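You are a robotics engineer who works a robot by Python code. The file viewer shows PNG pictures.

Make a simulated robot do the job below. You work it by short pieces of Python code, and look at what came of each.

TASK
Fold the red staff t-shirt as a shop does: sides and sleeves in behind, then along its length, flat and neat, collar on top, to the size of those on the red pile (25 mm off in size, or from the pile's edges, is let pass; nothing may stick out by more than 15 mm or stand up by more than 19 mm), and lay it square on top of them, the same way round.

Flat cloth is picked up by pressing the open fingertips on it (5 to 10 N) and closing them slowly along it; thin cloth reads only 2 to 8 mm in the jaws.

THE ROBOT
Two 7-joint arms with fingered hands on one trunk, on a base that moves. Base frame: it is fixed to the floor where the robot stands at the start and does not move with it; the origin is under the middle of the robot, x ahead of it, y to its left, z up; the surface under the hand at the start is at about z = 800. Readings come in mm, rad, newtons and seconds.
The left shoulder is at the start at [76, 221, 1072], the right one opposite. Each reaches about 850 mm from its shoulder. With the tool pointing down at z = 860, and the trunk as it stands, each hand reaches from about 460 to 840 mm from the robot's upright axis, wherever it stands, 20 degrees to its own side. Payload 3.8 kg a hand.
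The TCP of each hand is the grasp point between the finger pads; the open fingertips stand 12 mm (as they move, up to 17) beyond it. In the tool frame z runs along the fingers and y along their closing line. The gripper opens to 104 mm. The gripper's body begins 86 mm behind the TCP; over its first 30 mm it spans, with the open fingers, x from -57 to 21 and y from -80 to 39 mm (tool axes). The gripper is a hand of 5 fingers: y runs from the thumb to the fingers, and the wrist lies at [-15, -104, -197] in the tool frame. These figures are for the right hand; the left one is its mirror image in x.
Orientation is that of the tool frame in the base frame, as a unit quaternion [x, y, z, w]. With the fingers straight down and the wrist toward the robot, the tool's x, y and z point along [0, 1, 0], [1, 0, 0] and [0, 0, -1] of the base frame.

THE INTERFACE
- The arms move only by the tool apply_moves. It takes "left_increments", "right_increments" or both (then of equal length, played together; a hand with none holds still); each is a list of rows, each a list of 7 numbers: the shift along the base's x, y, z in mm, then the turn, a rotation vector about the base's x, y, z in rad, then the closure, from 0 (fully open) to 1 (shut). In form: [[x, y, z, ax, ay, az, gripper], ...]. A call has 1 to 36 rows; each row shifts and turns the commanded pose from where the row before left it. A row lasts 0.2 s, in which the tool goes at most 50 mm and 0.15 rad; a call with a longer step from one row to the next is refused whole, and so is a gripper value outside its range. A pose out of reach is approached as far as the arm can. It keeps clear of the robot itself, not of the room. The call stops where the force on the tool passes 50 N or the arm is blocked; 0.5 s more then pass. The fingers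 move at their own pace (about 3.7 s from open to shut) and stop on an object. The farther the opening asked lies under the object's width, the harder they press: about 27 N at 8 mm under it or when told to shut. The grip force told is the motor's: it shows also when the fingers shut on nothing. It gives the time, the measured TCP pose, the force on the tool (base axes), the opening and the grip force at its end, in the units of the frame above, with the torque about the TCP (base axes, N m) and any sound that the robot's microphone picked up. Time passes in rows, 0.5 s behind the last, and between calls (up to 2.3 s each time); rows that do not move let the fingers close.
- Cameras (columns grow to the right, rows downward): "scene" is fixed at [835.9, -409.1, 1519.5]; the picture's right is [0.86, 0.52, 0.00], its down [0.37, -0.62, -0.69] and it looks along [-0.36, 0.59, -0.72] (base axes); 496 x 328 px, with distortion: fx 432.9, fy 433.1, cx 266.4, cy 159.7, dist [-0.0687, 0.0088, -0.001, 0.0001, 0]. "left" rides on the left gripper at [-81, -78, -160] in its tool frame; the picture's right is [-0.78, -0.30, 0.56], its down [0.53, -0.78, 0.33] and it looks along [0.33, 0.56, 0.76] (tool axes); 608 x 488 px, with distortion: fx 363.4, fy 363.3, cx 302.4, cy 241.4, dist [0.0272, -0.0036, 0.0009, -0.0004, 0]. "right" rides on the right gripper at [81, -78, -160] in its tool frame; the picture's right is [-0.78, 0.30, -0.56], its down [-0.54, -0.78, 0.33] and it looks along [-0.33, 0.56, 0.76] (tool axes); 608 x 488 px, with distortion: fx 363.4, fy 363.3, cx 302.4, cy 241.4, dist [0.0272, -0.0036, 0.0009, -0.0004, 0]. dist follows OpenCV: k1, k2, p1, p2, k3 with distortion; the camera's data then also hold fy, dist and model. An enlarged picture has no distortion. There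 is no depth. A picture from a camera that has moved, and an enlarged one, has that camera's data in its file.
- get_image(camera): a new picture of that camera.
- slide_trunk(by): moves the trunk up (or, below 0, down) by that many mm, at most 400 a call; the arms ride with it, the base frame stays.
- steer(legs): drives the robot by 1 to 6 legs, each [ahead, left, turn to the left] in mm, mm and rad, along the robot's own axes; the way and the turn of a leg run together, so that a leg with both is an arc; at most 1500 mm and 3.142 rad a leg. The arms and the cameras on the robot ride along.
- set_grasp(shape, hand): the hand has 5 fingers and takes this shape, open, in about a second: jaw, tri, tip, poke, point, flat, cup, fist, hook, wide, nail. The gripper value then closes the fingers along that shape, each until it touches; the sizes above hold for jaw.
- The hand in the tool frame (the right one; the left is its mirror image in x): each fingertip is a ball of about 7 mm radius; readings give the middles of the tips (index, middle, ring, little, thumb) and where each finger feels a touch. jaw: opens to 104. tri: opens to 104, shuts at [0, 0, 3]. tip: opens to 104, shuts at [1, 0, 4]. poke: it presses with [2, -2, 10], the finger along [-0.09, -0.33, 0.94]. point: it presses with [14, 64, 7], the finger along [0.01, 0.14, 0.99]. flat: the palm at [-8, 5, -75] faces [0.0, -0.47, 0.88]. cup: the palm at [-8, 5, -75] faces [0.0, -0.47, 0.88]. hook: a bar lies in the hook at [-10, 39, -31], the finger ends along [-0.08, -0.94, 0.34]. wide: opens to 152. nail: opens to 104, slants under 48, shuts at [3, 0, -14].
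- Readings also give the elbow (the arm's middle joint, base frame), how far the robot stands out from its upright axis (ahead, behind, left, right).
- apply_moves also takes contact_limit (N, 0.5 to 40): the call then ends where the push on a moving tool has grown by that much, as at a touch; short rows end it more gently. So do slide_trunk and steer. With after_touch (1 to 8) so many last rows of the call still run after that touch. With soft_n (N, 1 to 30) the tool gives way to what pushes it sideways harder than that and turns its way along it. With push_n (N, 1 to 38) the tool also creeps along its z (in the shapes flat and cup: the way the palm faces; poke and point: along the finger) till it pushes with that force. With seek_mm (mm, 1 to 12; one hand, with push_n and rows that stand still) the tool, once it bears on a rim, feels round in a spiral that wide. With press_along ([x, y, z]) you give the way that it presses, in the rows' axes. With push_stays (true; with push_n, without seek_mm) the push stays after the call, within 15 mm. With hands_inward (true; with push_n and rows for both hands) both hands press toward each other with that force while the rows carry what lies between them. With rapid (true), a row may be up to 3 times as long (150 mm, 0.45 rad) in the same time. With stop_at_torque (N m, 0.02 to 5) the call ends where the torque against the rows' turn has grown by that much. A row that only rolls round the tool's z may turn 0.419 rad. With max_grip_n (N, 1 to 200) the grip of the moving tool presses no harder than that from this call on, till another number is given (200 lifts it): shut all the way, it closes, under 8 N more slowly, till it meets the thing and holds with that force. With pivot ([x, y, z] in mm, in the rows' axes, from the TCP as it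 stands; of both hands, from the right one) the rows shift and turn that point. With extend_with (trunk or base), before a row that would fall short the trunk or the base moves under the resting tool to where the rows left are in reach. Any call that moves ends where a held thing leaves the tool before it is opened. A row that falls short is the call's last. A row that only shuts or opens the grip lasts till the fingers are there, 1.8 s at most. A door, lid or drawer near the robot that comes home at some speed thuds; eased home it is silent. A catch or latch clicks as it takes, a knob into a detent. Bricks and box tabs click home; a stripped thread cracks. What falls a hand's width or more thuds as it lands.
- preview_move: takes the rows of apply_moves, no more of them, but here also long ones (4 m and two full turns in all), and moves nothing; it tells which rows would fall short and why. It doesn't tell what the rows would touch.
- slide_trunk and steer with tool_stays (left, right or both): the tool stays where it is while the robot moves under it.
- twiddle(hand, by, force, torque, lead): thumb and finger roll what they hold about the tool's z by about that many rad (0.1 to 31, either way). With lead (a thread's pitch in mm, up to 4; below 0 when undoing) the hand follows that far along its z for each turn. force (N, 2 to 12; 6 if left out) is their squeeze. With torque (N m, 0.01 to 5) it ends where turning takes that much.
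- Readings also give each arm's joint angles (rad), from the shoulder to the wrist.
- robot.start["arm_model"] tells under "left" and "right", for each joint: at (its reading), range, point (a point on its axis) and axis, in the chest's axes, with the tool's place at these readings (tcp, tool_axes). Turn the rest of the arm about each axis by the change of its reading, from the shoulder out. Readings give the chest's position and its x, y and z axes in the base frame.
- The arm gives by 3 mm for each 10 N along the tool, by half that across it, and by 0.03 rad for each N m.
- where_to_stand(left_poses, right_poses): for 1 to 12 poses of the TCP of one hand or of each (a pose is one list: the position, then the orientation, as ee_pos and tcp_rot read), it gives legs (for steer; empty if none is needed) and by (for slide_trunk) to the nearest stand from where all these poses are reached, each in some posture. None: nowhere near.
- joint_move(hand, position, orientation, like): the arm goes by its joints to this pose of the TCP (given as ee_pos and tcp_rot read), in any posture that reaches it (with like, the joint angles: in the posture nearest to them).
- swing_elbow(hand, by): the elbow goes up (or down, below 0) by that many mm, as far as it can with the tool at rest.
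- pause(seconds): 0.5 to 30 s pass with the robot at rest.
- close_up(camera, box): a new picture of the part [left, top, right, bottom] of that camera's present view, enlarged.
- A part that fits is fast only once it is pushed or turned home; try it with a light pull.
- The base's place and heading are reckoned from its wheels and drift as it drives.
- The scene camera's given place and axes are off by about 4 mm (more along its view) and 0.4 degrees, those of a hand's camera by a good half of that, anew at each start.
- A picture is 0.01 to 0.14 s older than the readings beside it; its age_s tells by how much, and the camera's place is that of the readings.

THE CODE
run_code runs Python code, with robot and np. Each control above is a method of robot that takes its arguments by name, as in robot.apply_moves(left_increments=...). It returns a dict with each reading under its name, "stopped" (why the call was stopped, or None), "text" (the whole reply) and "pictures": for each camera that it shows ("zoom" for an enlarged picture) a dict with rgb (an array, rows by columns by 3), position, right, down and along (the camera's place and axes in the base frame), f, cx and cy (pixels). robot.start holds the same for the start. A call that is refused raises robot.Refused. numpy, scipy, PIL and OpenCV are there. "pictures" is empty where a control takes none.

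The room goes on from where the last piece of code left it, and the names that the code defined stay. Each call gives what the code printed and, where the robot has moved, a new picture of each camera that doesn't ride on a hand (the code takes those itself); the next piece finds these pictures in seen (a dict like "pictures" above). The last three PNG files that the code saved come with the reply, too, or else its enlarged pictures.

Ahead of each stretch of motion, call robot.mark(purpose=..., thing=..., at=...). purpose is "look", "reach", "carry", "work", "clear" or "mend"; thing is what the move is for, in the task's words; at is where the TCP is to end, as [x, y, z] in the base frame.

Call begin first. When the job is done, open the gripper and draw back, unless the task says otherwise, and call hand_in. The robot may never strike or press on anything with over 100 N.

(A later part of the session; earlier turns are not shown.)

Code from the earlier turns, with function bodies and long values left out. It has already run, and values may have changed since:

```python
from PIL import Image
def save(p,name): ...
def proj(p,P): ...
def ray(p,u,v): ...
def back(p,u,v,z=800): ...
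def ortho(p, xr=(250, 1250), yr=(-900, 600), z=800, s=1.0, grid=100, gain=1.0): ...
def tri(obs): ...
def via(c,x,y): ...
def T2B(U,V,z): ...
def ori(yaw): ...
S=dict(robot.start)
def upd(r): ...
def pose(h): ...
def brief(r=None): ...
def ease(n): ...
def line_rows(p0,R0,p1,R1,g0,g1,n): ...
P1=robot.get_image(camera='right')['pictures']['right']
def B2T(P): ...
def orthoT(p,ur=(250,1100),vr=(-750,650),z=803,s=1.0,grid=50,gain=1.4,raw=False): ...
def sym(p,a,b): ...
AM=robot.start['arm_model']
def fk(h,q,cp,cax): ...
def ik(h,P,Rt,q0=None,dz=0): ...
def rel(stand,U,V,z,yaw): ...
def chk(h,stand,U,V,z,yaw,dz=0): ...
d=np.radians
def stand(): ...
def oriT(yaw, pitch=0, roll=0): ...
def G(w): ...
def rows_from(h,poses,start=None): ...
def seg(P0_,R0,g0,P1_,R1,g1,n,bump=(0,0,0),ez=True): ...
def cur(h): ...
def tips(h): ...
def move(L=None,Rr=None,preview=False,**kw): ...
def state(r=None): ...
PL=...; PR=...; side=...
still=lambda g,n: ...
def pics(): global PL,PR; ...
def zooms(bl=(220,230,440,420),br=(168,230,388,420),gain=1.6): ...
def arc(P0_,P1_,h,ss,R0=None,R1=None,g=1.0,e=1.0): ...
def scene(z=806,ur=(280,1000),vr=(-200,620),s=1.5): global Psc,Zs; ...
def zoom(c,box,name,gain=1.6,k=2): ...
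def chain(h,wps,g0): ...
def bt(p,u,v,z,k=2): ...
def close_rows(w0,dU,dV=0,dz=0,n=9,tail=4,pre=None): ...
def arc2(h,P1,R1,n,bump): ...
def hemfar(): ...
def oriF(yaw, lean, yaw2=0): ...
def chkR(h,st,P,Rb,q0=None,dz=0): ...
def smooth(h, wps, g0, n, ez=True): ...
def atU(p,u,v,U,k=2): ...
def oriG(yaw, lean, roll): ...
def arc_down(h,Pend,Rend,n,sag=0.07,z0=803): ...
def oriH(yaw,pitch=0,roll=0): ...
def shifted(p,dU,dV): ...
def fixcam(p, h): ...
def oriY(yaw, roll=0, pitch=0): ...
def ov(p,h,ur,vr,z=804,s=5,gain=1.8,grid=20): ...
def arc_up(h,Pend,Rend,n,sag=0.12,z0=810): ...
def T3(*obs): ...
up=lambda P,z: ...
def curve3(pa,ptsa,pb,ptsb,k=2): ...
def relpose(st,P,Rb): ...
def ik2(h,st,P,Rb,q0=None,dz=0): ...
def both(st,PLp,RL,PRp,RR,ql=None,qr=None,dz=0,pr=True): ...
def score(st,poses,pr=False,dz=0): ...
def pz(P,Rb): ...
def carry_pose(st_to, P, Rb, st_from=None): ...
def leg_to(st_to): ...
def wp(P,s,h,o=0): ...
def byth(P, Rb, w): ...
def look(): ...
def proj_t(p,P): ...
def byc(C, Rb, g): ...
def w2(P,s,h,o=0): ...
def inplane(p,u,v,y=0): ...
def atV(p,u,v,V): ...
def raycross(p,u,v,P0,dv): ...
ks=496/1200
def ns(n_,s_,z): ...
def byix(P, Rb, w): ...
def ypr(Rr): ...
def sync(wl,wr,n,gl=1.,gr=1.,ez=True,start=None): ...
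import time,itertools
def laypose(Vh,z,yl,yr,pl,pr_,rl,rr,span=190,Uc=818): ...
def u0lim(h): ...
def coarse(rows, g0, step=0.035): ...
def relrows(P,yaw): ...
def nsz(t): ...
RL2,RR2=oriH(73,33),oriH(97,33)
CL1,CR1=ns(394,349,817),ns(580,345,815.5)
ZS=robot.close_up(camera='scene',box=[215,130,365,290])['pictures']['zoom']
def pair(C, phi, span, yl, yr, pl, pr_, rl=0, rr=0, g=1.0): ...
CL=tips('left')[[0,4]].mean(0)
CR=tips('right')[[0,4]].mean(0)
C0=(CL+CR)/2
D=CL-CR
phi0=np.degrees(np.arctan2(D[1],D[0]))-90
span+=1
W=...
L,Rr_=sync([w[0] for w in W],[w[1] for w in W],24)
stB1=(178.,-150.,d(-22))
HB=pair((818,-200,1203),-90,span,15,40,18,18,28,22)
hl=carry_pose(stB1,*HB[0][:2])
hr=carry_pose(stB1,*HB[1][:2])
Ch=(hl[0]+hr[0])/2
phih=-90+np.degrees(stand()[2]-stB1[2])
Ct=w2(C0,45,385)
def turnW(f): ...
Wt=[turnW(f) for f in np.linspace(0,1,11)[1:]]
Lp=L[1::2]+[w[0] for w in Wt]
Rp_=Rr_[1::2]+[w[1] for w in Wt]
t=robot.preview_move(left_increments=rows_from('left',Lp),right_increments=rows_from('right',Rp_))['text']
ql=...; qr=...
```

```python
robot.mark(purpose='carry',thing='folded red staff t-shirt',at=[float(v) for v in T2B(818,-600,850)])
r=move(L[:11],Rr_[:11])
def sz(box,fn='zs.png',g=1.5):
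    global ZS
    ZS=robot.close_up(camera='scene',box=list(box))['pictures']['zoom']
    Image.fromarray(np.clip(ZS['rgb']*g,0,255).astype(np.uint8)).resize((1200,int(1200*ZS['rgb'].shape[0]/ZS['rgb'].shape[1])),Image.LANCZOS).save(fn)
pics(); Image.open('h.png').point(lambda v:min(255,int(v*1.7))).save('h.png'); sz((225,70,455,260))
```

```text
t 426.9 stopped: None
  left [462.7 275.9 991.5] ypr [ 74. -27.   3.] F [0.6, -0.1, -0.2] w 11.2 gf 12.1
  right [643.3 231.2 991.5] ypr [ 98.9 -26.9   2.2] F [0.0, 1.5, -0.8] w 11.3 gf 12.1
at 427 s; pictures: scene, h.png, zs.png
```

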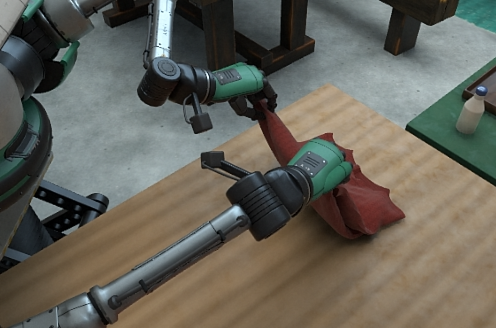

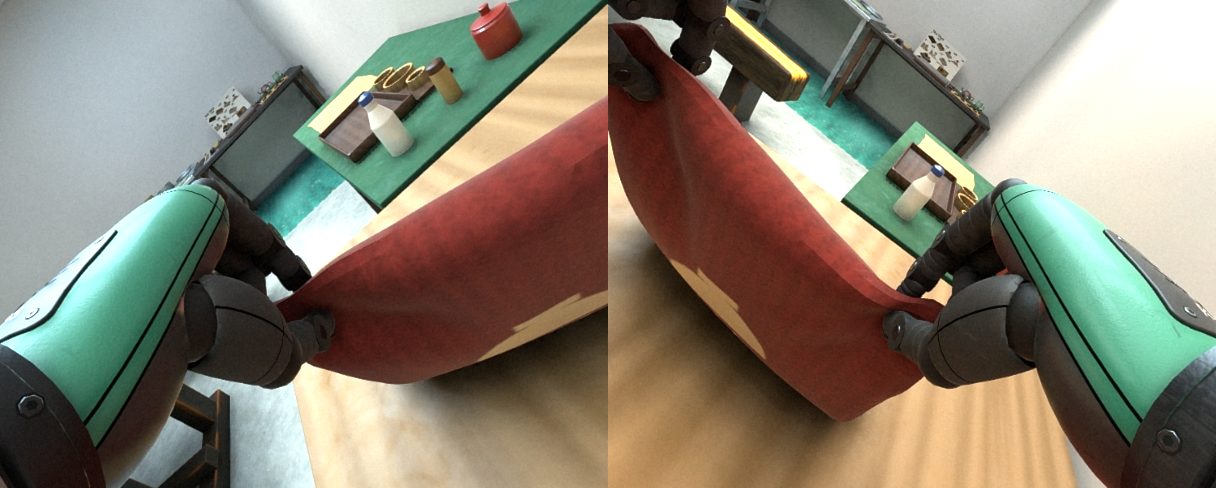

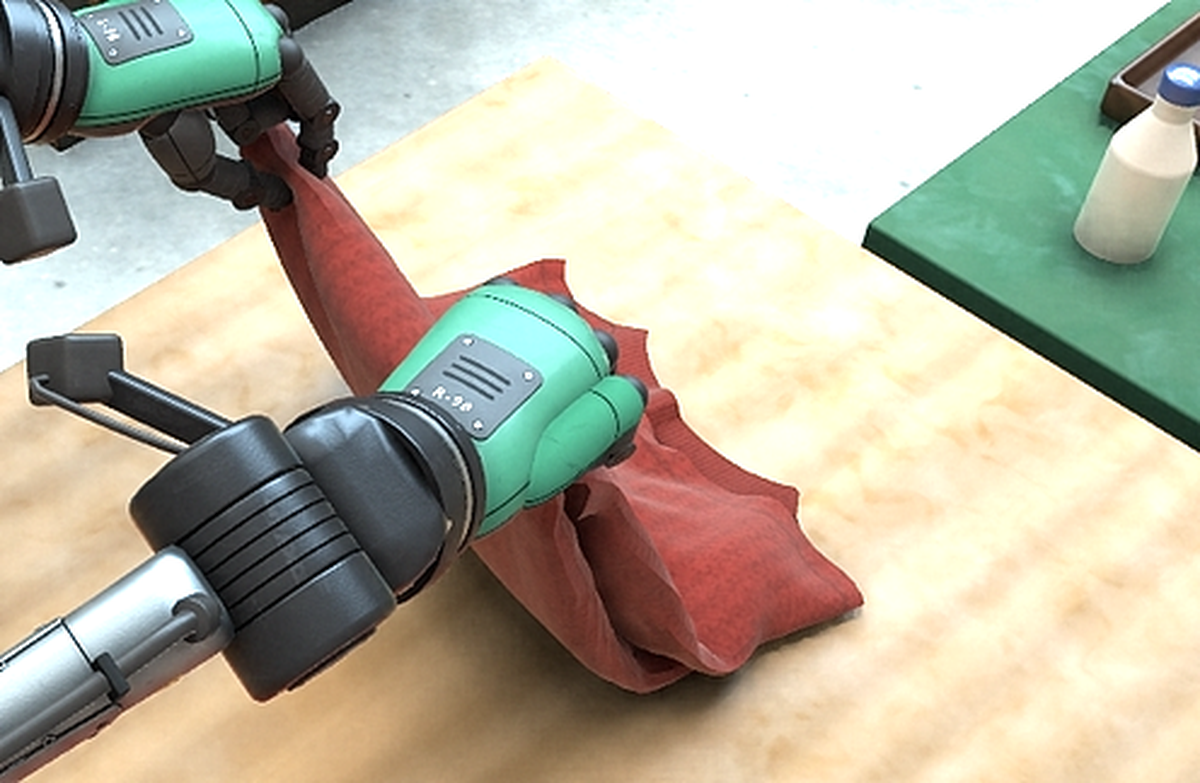

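```python
r=move(L[11:],Rr_[11:])
pics(); Image.open('h.png').point(lambda v:min(255,int(v*1.7))).save('h.png'); sz((195,0,455,250))
```

```text
t 430.7 stopped: None
  left [ 469.2  301.2 1204.9] ypr [ 78.5 -20.1   8. ] F [0.5, 0.0, -0.2] w 11.2 gf 12.0
  right [ 648.7  256.7 1205.5] ypr [103.1 -20.2   5.3] F [-0.2, 0.8, -0.3] w 11.2 gf 11.9
at 431 s; pictures: scene, h.png, zs.png
```

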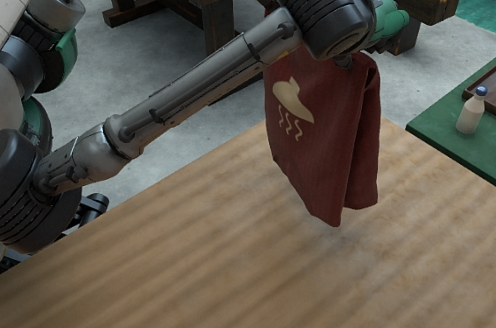

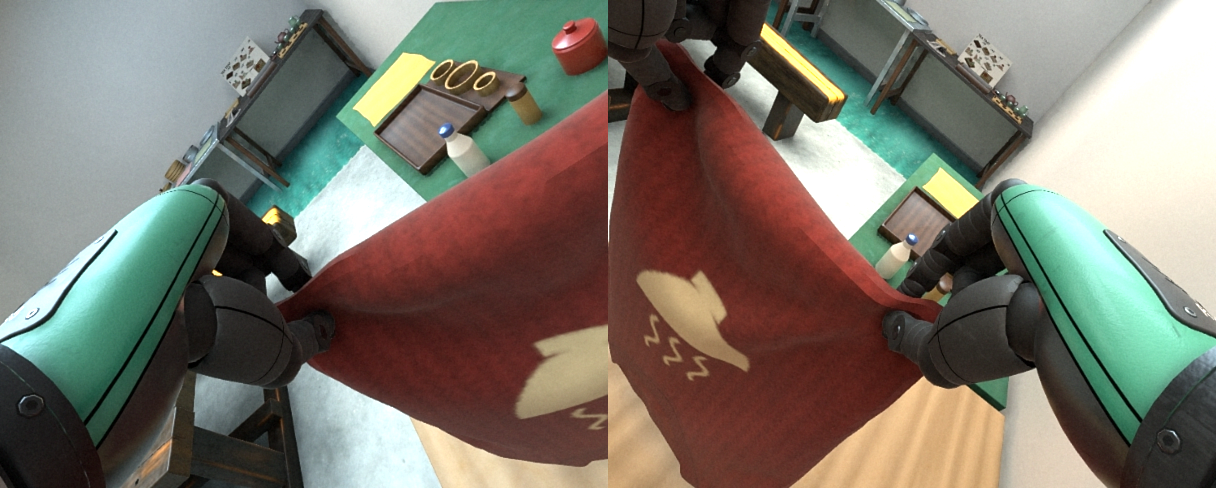

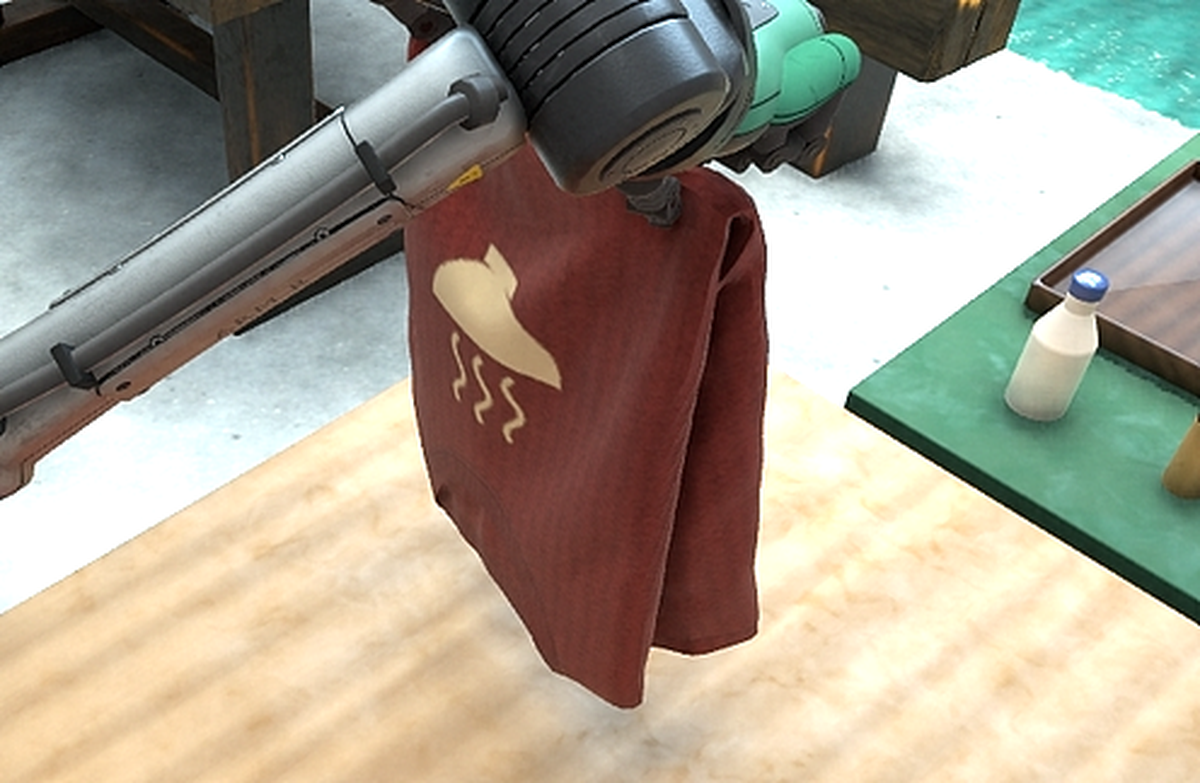

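```python
Image.fromarray(np.clip(PR['rgb']*2.0,0,255).astype(np.uint8)).resize((1216,976),Image.LANCZOS).save('r.png')
Zs_=shifted(ZS,16,-1.5)
CL=tips('left')[[0,4]].mean(0); CR=tips('right')[[0,4]].mean(0); print(nsz(CL),nsz(CR))
for nm,(u,v) in [('far shoulder',(632,708)),('collar tip far',(552,672)),('near low',(437,503)),('hem far',(757,637)),('hem 2',(695,655))]:
    print(nm,[nsz(bt(Zs_,u*ks,v*ks,z,1)) for z in (850,865,880,895,910)])
```

```text
(396.1, 395.3, 1203.6) (578.9, 388.4, 1203.5)
far shoulder [(601.1, 403.8, 850.0), (608.8, 396.0, 865.0), (616.5, 388.3, 880.0), (624.2, 380.5, 895.0), (631.9, 372.7, 910.0)]
collar tip far [(554.8, 376.4, 850.0), (563.5, 369.3, 865.0), (572.3, 362.2, 880.0), (581.0, 355.1, 895.0), (589.8, 347.8, 910.0)]
near low [(394.0, 387.1, 850.0), (406.4, 379.8, 865.0), (418.8, 372.4, 880.0), (431.1, 365.0, 895.0), (443.4, 357.6, 910.0)]
hem far [(595.8, 504.9, 850.0), (603.6, 495.0, 865.0), (611.4, 484.9, 880.0), (619.3, 474.9, 895.0), (627.1, 464.9, 910.0)]
hem 2 [(587.8, 461.8, 850.0), (595.9, 452.8, 865.0), (603.9, 443.8, 880.0), (611.9, 434.7, 895.0), (619.9, 425.6, 910.0)]
at 431 s; pictures: r.png
```

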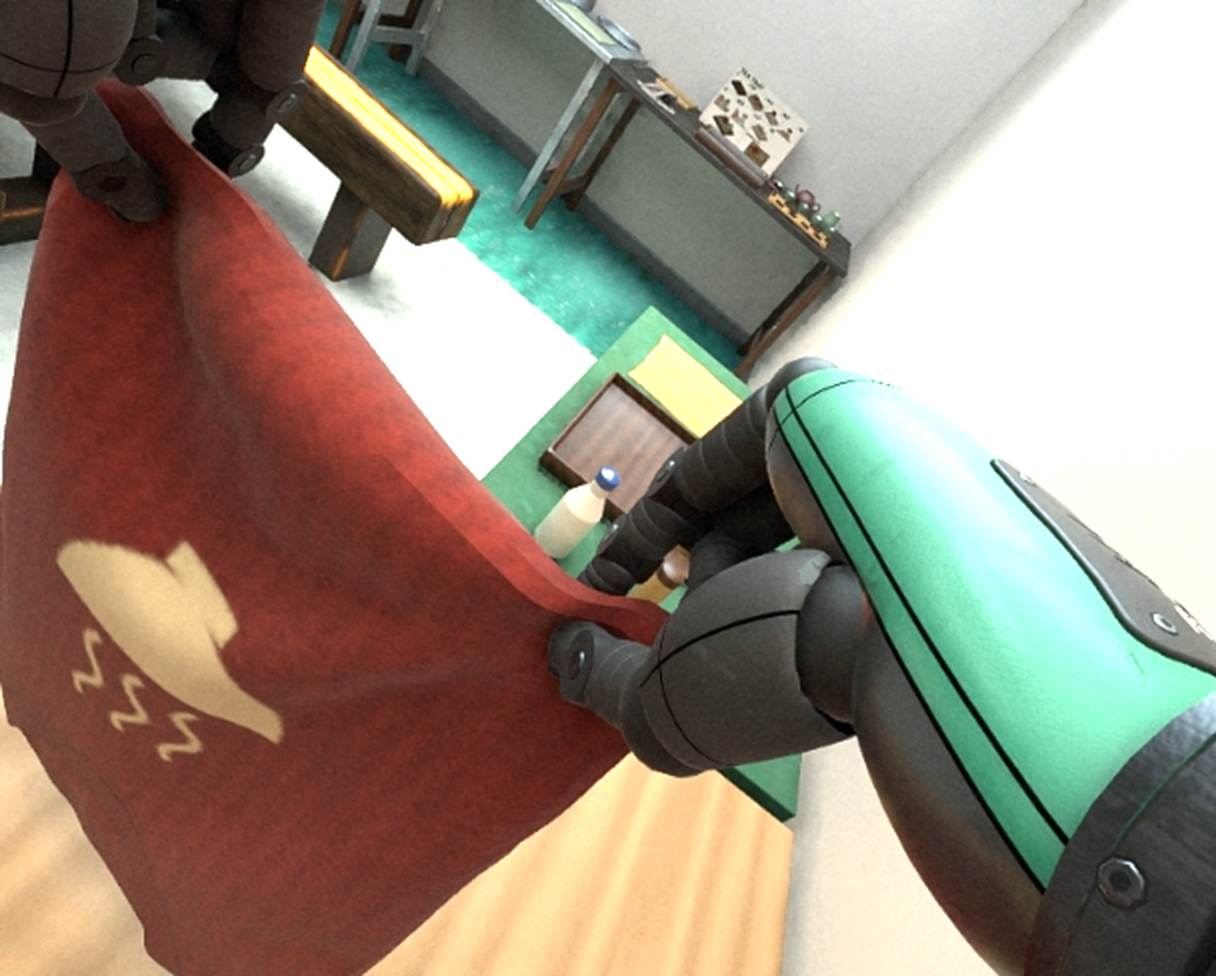

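```python
pf=fixcam(PR,'right')
for nm,r_,s_ in [('collar tip far',(146,950),(552,672)),('collar tip near',(10,724),(437,503)),('logo far',(277,741),(560,388)),('logo near',(58,560),(433,280)),('steam',(168,759),(510,443))]:
    X,e=T3((pf,r_[0]/2,r_[1]/2),(Zs_,s_[0]*ks,s_[1]*ks)); print(nm,nsz(X),e)
```

```text
collar tip far (538.1, 387.3, 822.2) [2.3 2.3]
collar tip near (396.1, 389.3, 851.6) [3. 3.]
logo far (529.1, 380.8, 1063.0) [1.4 1.4]
logo near (436.7, 357.8, 1079.7) [1.1 1.1]
steam (496.9, 375.7, 999.5) [2.4 2.4]
at 431 s; pictures: none, as the robot has not moved
```

```python
Wt=[turnW(f) for f in np.linspace(0,1,6)[1:]]
L,Rr_=sync([w[0] for w in Wt],[w[1] for w in Wt],24)
pv=move(L,Rr_,preview=True); print(pv); print([round(np.linalg.norm(x[0]-y[0]),1) for x,y in zip(L,Rr_)][::3])
if pv.startswith('every'):
    r=move(L,Rr_)
    pics(); Image.open('h.png').point(lambda v:min(255,int(v*1.7))).save('h.png'); sz((170,0,430,250))
```

```text
every row is in reach
[np.float64(185.0), np.float64(185.6), np.float64(184.8), np.float64(185.2), np.float64(184.8), np.float64(185.3), np.float64(185.0), np.float64(184.9)]
t 437.4 stopped: None
  left [ 472.9  455.9 1206. ] ypr [ -7.7 -18.   28.4] F [-0.1, -0.7, 0.4] w 11.2 gf 11.9
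  right [ 402.7  285.  1205.8] ypr [ 17.9 -18.1  21.7] F [-0.1, 1.6, -0.5] w 11.2 gf 11.9
at 438 s; pictures: scene, h.png, zs.png
```

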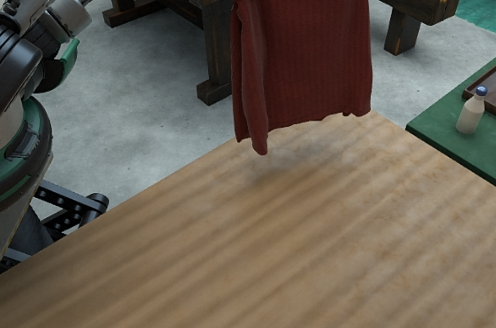

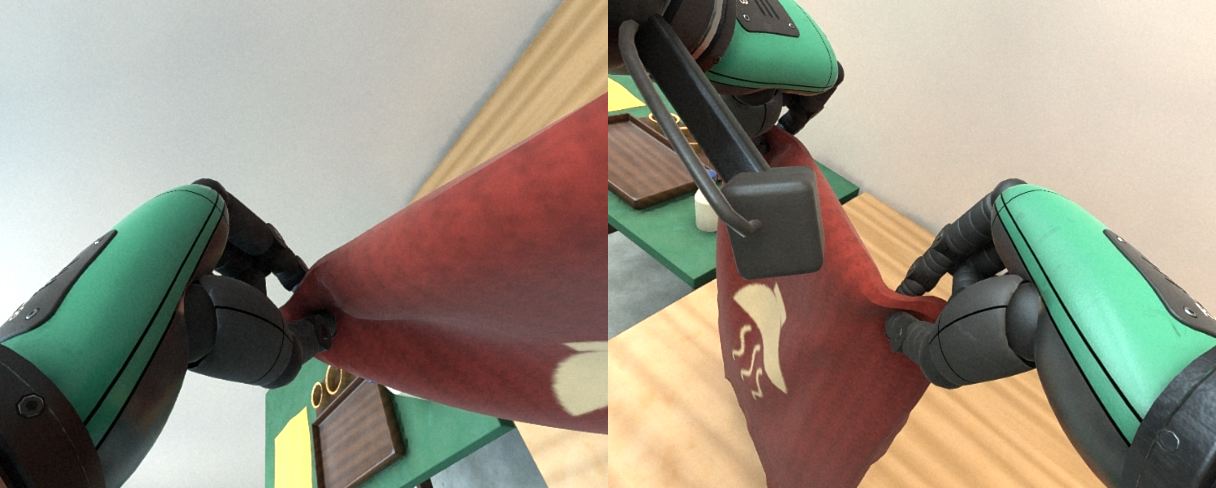

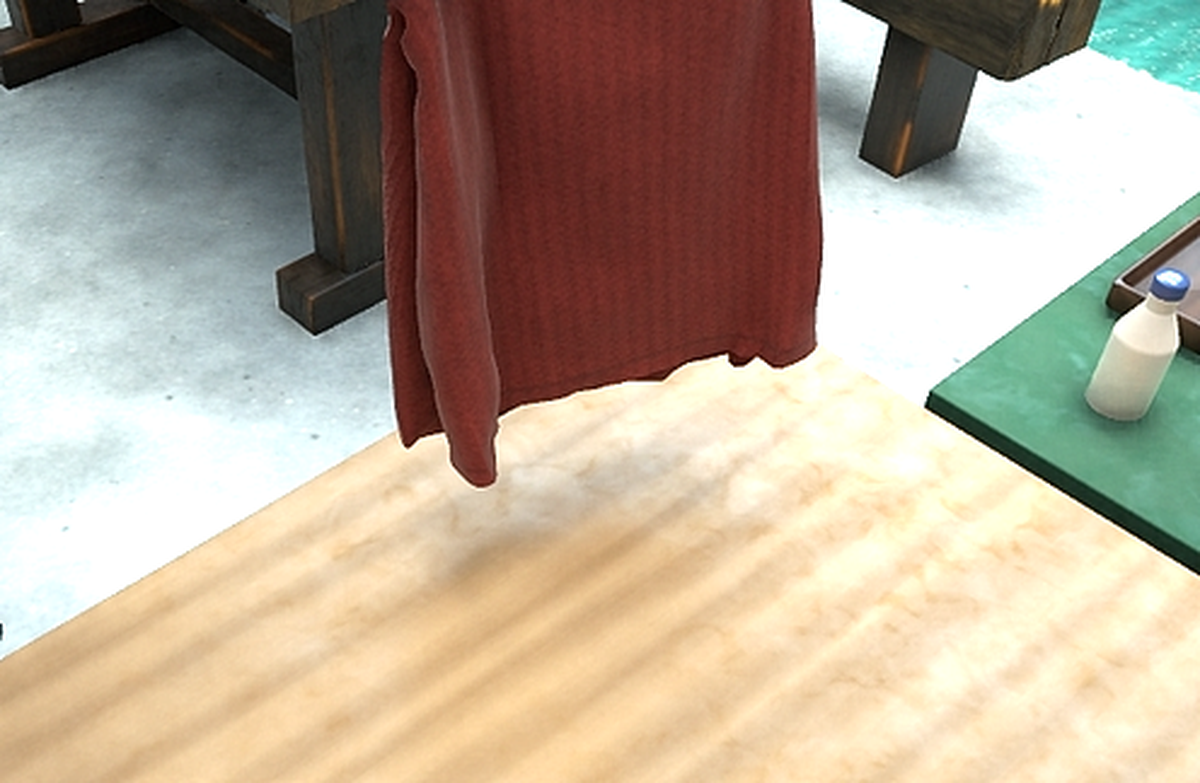

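```python
QL,QR=np.array(S['left_joint angles']),np.array(S['right_joint angles'])
def sc2(st,prs,pr=False):
    ql,qr=QL,QR; worst=9
    for (a,b) in prs:
        A,B,dd=both(st,a[0],a[1],b[0],b[1],ql,qr,pr=pr); ql,qr=A['q'],B['q']
        worst=min(worst,min(A['m'],B['m'],(A['chest']-200)/150,(B['chest']-200)/150,(dd-55)/100)-(A['e']+B['e'])/20)
    return round(float(worst),2)
t0=time.time()
for nm,Vh,z in [('hang',-230,1170),('end',-600,865)]:
  for (yl,yr,pl,pr_,rl,rr) in [(10,15,10,5,32,30),(10,20,15,0,32,25),(0,10,10,0,35,35)]:
    for hd in (-15,-28,-40):
        print(nm,(yl,yr,pl,pr_,rl,rr),hd,[sc2((u0lim(d(hd)),Vh+dV,d(hd)),[pair((818,Vh,z),-90,span,yl,yr,pl,pr_,rl,rr)]) for dV in (-20,60,140,220,300,380)])
print(time.time()-t0)
```

```text
hang (10, 15, 10, 5, 32, 30) -15 [0.12, 0.15, 0.17, 0.18, -0.89, -2.8]
hang (10, 15, 10, 5, 32, 30) -28 [-1.77, 0.06, 0.25, 0.28, 0.29, -1.48]
hang (10, 15, 10, 5, 32, 30) -40 [-3.99, -2.11, -0.49, 0.14, 0.29, -0.36]
hang (10, 20, 15, 0, 32, 25) -15 [0.15, 0.18, 0.19, 0.2, -0.4, -2.32]
hang (10, 20, 15, 0, 32, 25) -28 [-1.61, 0.06, 0.27, 0.3, 0.32, -0.99]
hang (10, 20, 15, 0, 32, 25) -40 [-3.86, -2.1, -0.63, 0.1, 0.24, 0.17]
hang (0, 10, 10, 0, 35, 35) -15 [0.13, 0.16, 0.17, 0.18, -0.77, -2.64]
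hang (0, 10, 10, 0, 35, 35) -28 [-1.59, 0.08, 0.26, 0.28, 0.31, -1.35]
hang (0, 10, 10, 0, 35, 35) -40 [-3.81, -1.93, -0.31, 0.17, 0.32, -0.24]
end (10, 15, 10, 5, 32, 30) -15 [0.08, 0.11, 0.12, 0.15, 0.24, -1.33]
end (10, 15, 10, 5, 32, 30) -28 [-1.46, 0.13, 0.19, 0.24, 0.34, 0.31]
end (10, 15, 10, 5, 32, 30) -40 [-4.01, -1.79, 0.05, 0.25, 0.36, 0.36]
end (10, 20, 15, 0, 32, 25) -15 [0.18, 0.2, 0.22, 0.25, 0.34, -0.95]
end (10, 20, 15, 0, 32, 25) -28 [-1.02, 0.17, 0.29, 0.36, 0.37, 0.37]
end (10, 20, 15, 0, 32, 25) -40 [-3.68, -1.51, 0.07, 0.26, 0.37, 0.37]
end (0, 10, 10, 0, 35, 35) -15 [0.03, 0.04, 0.06, 0.11, 0.24, -1.21]
end (0, 10, 10, 0, 35, 35) -28 [-1.27, 0.14, 0.16, 0.22, 0.34, 0.38]
end (0, 10, 10, 0, 35, 35) -40 [-3.83, -1.61, 0.07, 0.26, 0.44, 0.53]
19.636045694351196
at 438 s; pictures: none, as the robot has not moved
```

```python
stB1=(176.,-60.,d(-23))
print(leg_to(stB1))
r=upd(robot.steer(legs=[leg_to(stB1)])); state(r); print(stand(),np.degrees(stand()[2]),r.get('cut short'))
pics(); Image.open('h.png').point(lambda v:min(255,int(v*1.7))).save('h.png')
```

```text
[57.680706277952844, 138.60094944208214, -1.195113017805709]
t 441.9 stopped: None
  left [ 902.3 -123.3 1206.3] ypr [-76.1 -18.   28.5] F [-0.4, -0.4, -0.1] w 11.2 gf 11.9
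  right [ 717.5 -121.2 1205.8] ypr [-50.5 -18.1  21.7] F [1.2, 0.4, -0.3] w 11.2 gf 12.3
(np.float64(175.79970579368418), np.float64(-62.383358701292124), np.float64(-0.40131271015298664)) -22.993524556723035 None
at 442 s; pictures: scene, h.png
```

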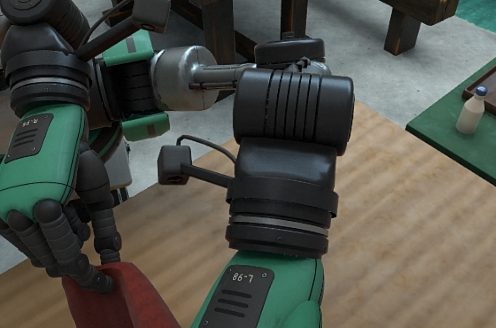

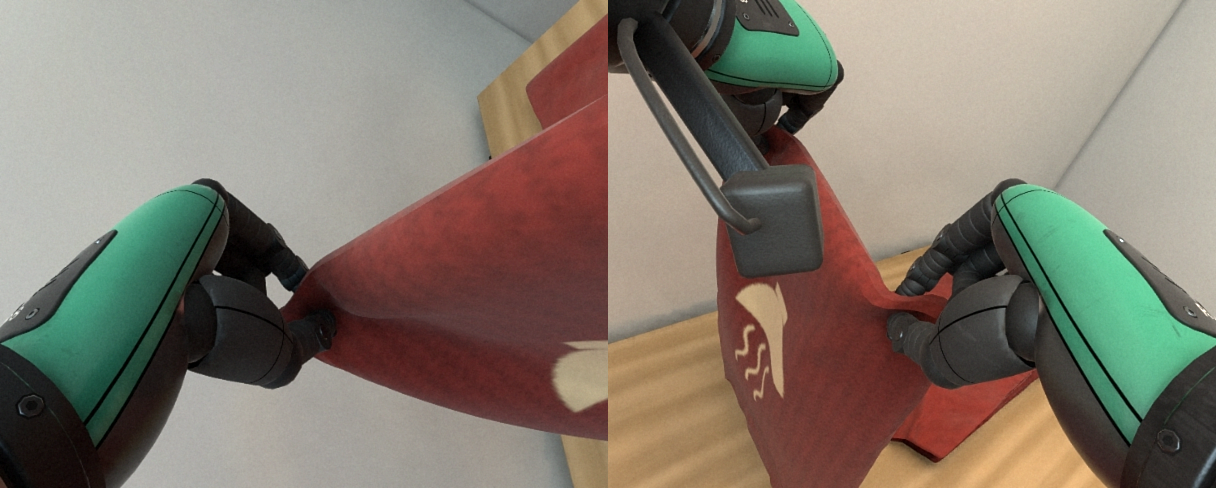

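```python
a=robot.close_up(camera='left',box=[440,0,608,170])['pictures']['zoom']; b=robot.close_up(camera='right',box=[250,340,450,488])['pictures']['zoom']
A=orthoT(fixcam(a,'left'),ur=(760,1080),vr=(-760,-480),z=826,s=2.5,grid=20,gain=1.6)
B=orthoT(fixcam(b,'right'),ur=(620,940),vr=(-500,-220),z=826,s=2.5,grid=20,gain=1.6)
side(np.array(A),np.array(B)).save('o.png')
side(*[np.clip(x['rgb']*1.6,0,255).astype(np.uint8) for x in(a,b)]).save('z.png')
print(B2T(a['position']),B2T(b['position']))
print('table corner now',bt(fixcam(PL,'left'),476,96,798,1),'P1',bt(P1,641,228,798), 'P1 fix',bt(fixcam(P1,'right'),641,228,798))
```

```text
[ 734.30290512  -56.18445993 1279.5       ] [ 646.63437992  -12.18764538 1351.        ]
table corner now [1076.6 -762.9  798. ] P1 [1050.8 -730.8  798. ] P1 fix [1067.2 -737.3  798. ]
at 444 s; pictures: o.png, z.png
```

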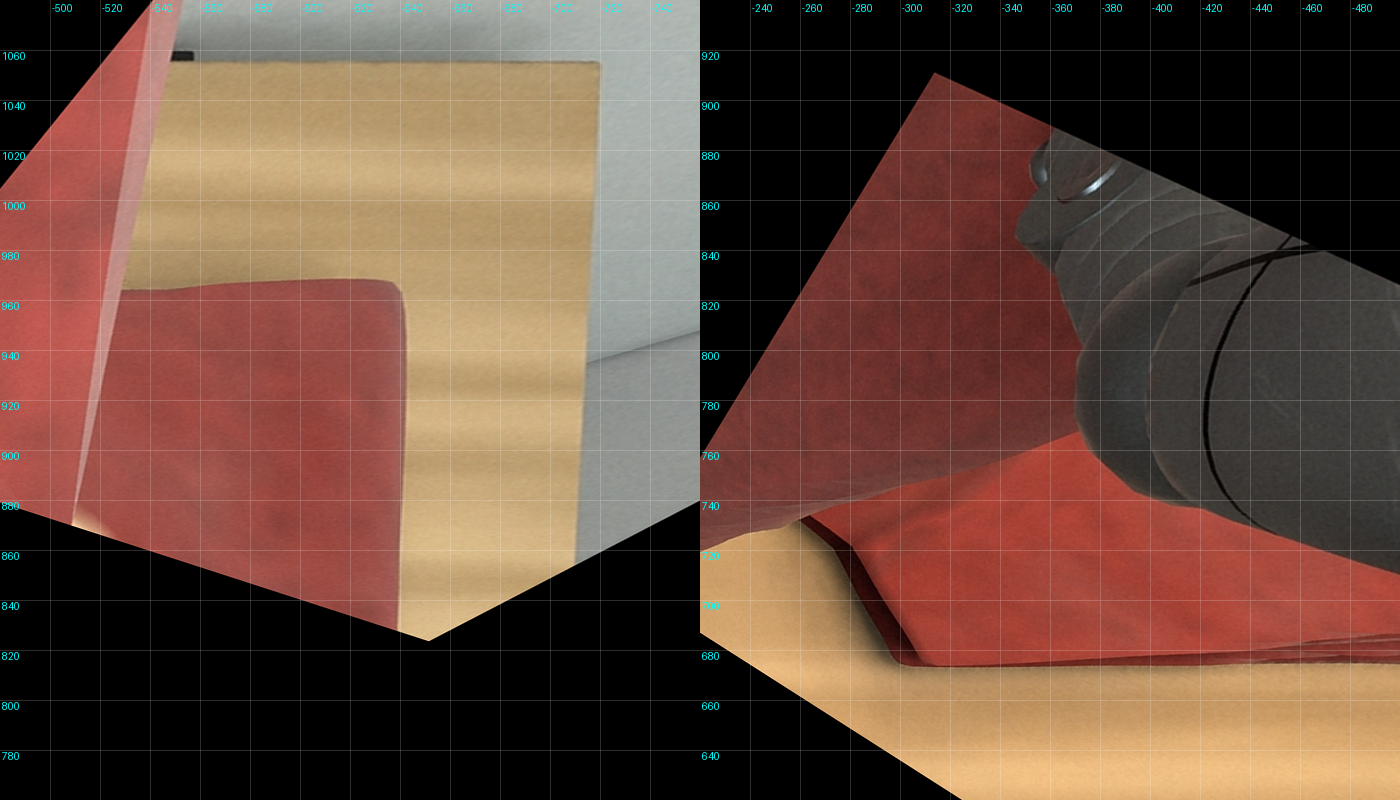

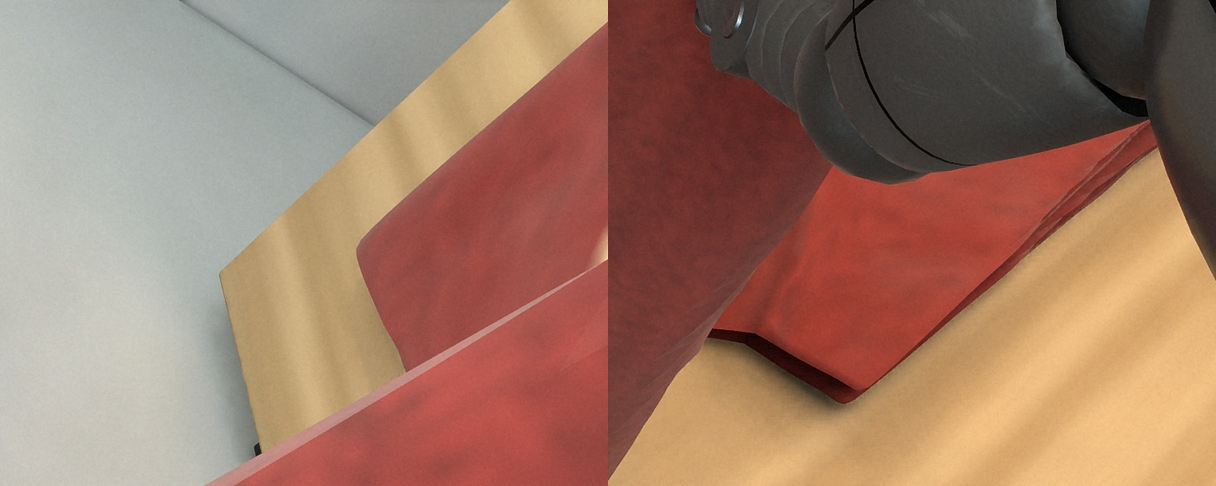

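```python
W=[pair((813,-128,1165),-90,span,11,24,14,7,31,25),pair((813,-160,1128),-90,span,10,18,12,2,32,27),pair((813,-200,1092),-90,span,10,18,12,2,32,27),pair((813,-222,1062),-90,span,10,18,12,2,32,27)]
L,Rr_=sync([w[0] for w in W],[w[1] for w in W],18)
pv=move(L,Rr_,preview=True); print(pv)
QL,QR=np.array(S['left_joint angles']),np.array(S['right_joint angles'])
print(sc2(stand(),W,pr=True))
stB2=(176.,-262.,d(-23))
WE=[pair((813,-422,1062),-90,span,10,18,12,2,32,27),pair((817,-540,960),-90,span,10,18,10,0,32,27),pair((820,-605,865),-90,span,10,18,6,-4,32,27)]
print(sc2(stB2,WE,pr=True))
```

```text
every row is in reach
  L e0 m0.82j6 ch481 el[ 300.  405. 1119.] q[ 1.9  0.8 -1.   1.3  1.4 -1.2 -0.6] | R e0 m0.23j6 ch281 el[ 293. -147. 1255.] q[ 2.5 -0.2 -1.5  1.2  1.4 -1.8  2.1] | gap 91
  L e0 m0.77j6 ch474 el[ 321.  382. 1083.] q[ 1.8  0.7 -0.9  1.3  1.2 -1.2 -0.6] | R e0 m0.25j6 ch305 el[ 309. -178. 1245.] q[ 2.4 -0.  -1.6  1.3  1.4 -1.8  2.3] | gap 91
  L e0 m0.83j6 ch467 el[ 332.  364. 1066.] q[ 1.7  0.6 -0.9  1.3  1.2 -1.2 -0.5] | R e0 m0.28j6 ch329 el[ 326. -217. 1226.] q[ 2.4  0.1 -1.6  1.5  1.3 -1.7  2.3] | gap 91
  L e0 m0.88j6 ch462 el[ 337.  354. 1051.] q[ 1.7  0.5 -0.9  1.3  1.1 -1.1 -0.5] | R e0 m0.29j6 ch345 el[ 336. -239. 1207.] q[ 2.3  0.2 -1.6  1.6  1.2 -1.7  2.3] | gap 91
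0.23
  L e0 m1.00j6 ch469 el[ 328.  370. 1082.] q[ 1.8  0.6 -1.1  1.3  1.2 -1.  -0.4] | R e0 m0.29j6 ch345 el[ 336. -239. 1207.] q[ 2.3  0.2 -1.6  1.6  1.2 -1.7  2.3] | gap 91
  L e0 m0.62j2 ch416 el[ 364.  261. 1030.] q[ 1.6  0.2 -1.   1.   0.9 -0.9 -0.5] | R e0 m0.34j6 ch408 el[ 345. -335. 1093.] q[ 1.9  0.5 -1.5  1.8  0.9 -1.7  2.2] | gap 92
  L e1 m0.18j4 ch341 el[ 355.  132. 1051.] q[ 1.7 -0.2 -1.2  0.2  1.2 -0.6 -0.8] | R e0 m0.45j6 ch437 el[ 317. -366.  990.] q[ 1.4  0.6 -1.2  1.7  0.6 -1.6  2. ] | gap 93
0.11
at 444 s; pictures: scene
```

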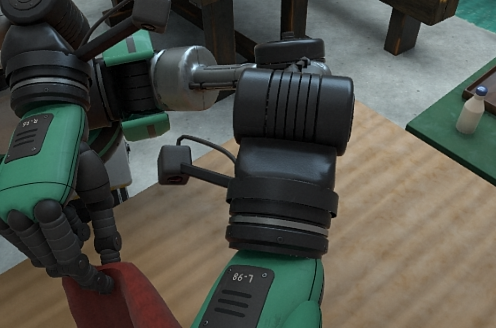

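```python
W[-1]=pair((813,-240,1030),-90,span,10,18,12,2,32,27)
L,Rr_=sync([w[0] for w in W],[w[1] for w in W],20)
pv=move(L,Rr_,preview=True); print(pv)
if pv.startswith('every'):
    r=move(L,Rr_)
    pics(); Image.open('h.png').point(lambda v:min(255,int(v*1.7))).save('h.png')
```

```text
every row is in reach
t 448.2 stopped: None
  left [ 903.7 -239.6 1032.7] ypr [-80.2 -11.9  32. ] F [0.0, -0.3, 0.6] w 11.2 gf 11.8
  right [ 718.2 -240.3 1032.8] ypr [-71.7  -2.   26.7] F [1.0, 0.6, -0.4] w 11.2 gf 11.5
at 448 s; pictures: scene, h.png
```

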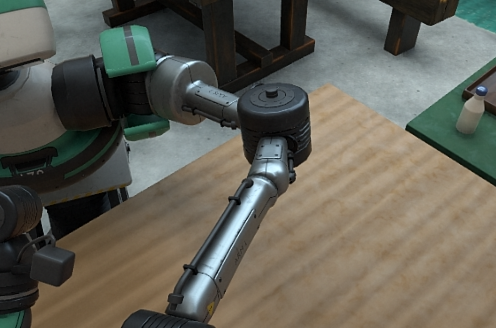

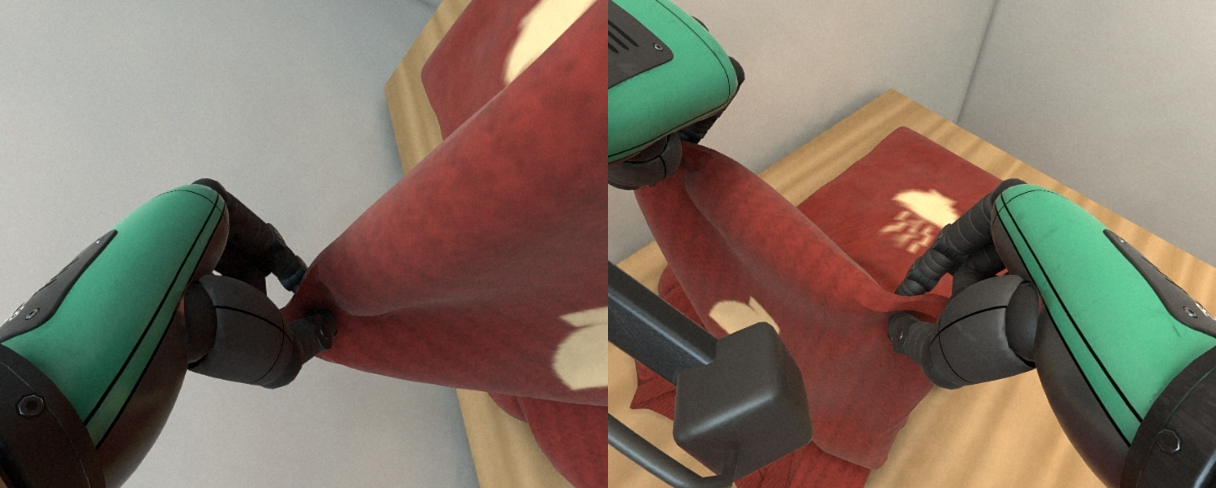

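```python
Image.fromarray(np.clip(PR['rgb']*1.9,0,255).astype(np.uint8)).resize((1216,976),Image.LANCZOS).save('r.png')
orthoT(fixcam(PR,'right'),ur=(620,1080),vr=(-700,0),z=812,s=1.8,grid=20,gain=1.7).save('o.png')
side(np.array(orthoT(fixcam(PR,'right'),ur=(700,1080),vr=(-740,-380),z=826,s=1.8,grid=20,gain=1.7)),np.array(orthoT(fixcam(PL,'left'),ur=(700,1080),vr=(-740,-380),z=826,s=1.8,grid=20,gain=1.7))).save('o2.png')
print(B2T(PR['position']),B2T(PL['position']))
```

```text
[ 691.95451885 -161.15161756 1208.5       ] [ 736.67447045 -171.76415398 1107.2       ]
at 448 s; pictures: r.png, o.png, o2.png
```

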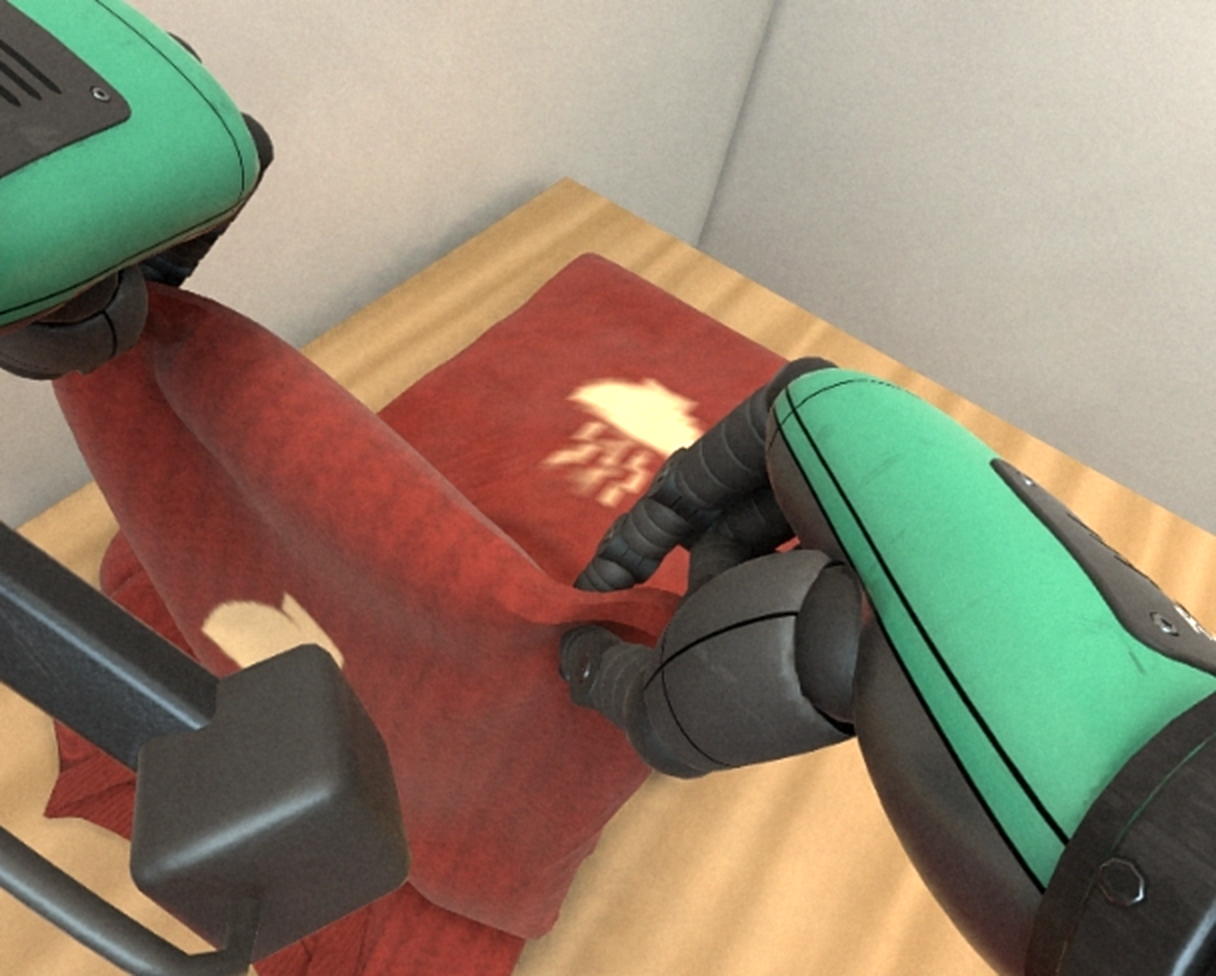

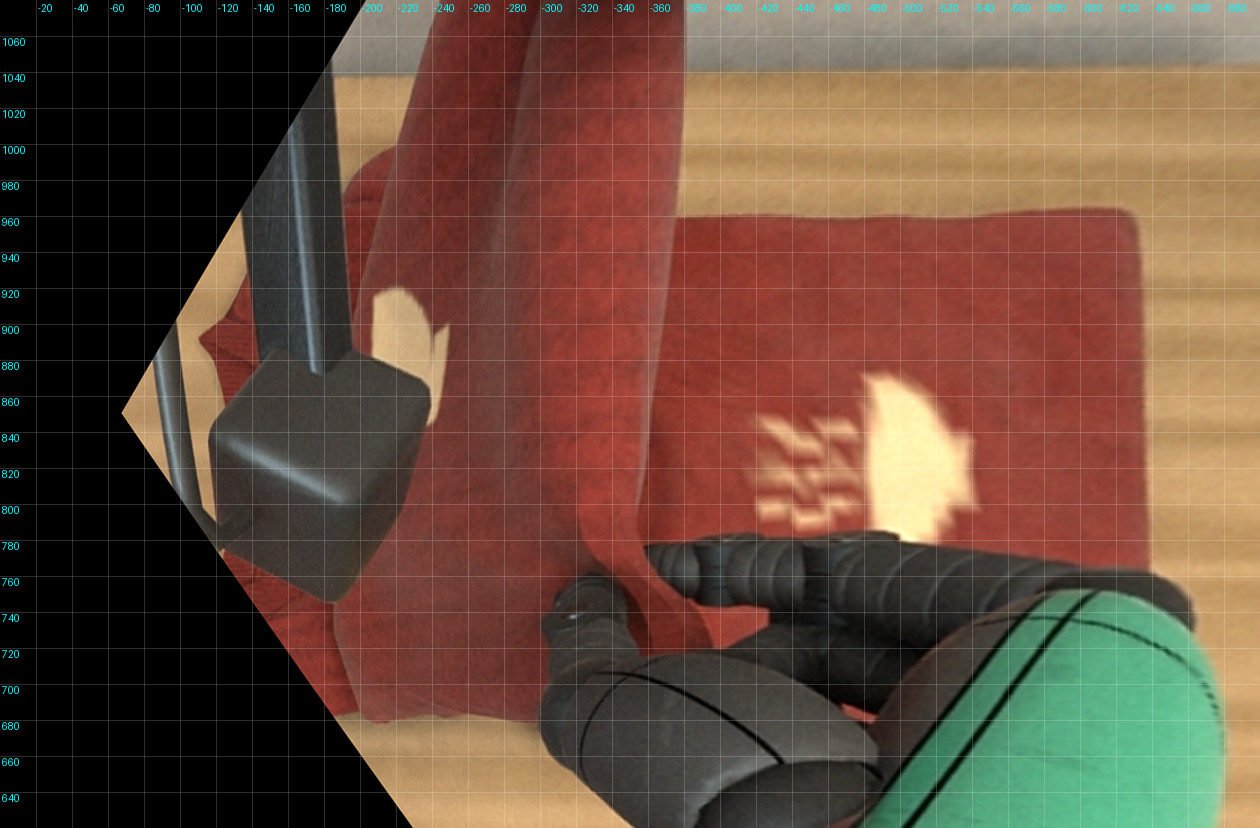

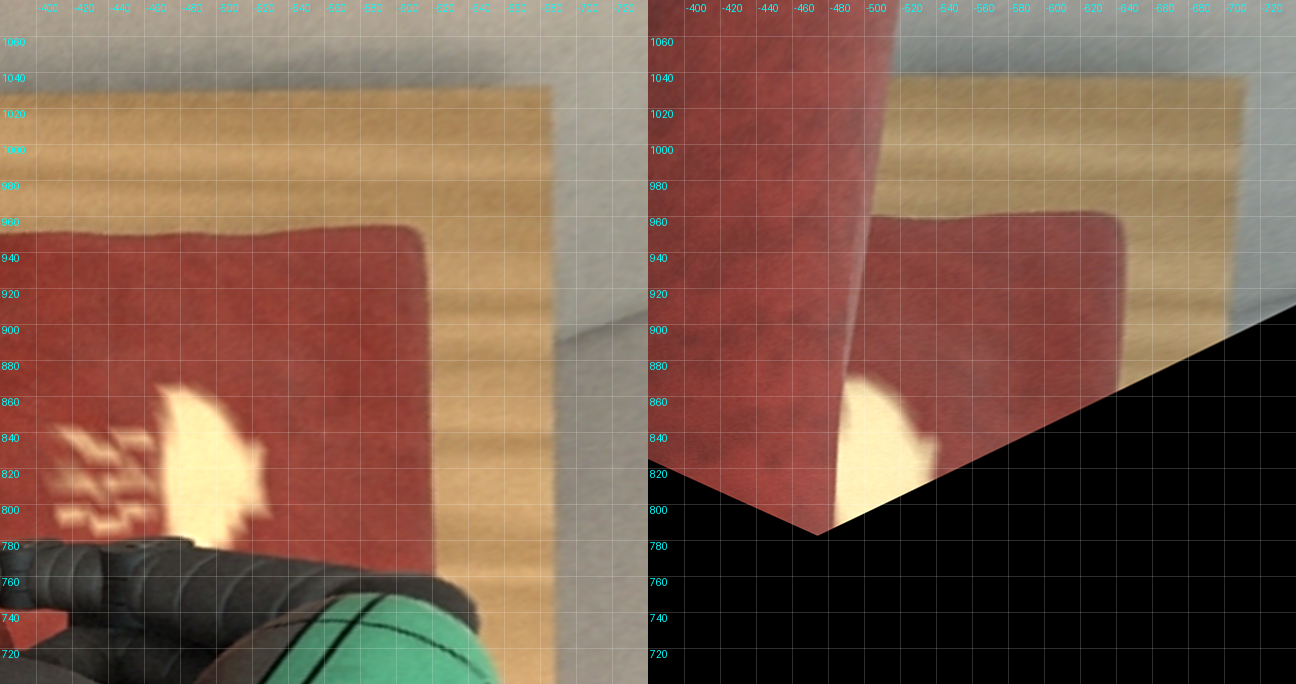

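```python
stB2=(176.,-282.,d(-23))
print(leg_to(stB2))
r=upd(robot.steer(legs=[leg_to(stB2)])); state(r); print(stand(),np.degrees(stand()[2]),r.get('cut short'))
pics(); Image.open('h.png').point(lambda v:min(255,int(v*1.7))).save('h.png')
Image.fromarray(np.clip(PR['rgb']*1.9,0,255).astype(np.uint8)).resize((1216,976),Image.LANCZOS).save('r.png')
orthoT(fixcam(PR,'right'),ur=(620,1080),vr=(-760,-200),z=828,s=2,grid=20,gain=1.7).save('o.png')
```

```text
[85.85812092143884, -202.1059712736467, -0.002113017805709161]
t 450.6 stopped: None
  left [ 902.9 -458.3 1032.4] ypr [-80.5 -11.9  32. ] F [0.0, -0.4, 0.3] w 11.2 gf 12.3
  right [ 718.5 -458.  1032.5] ypr [-72.1  -1.9  27. ] F [1.4, 0.5, -0.4] w 11.2 gf 11.5
(np.float64(174.81704352323987), np.float64(-272.59649904904074), np.float64(-0.40231271015298664)) -23.050820336236118 None
at 451 s; pictures: scene, h.png, r.png, o.png
```

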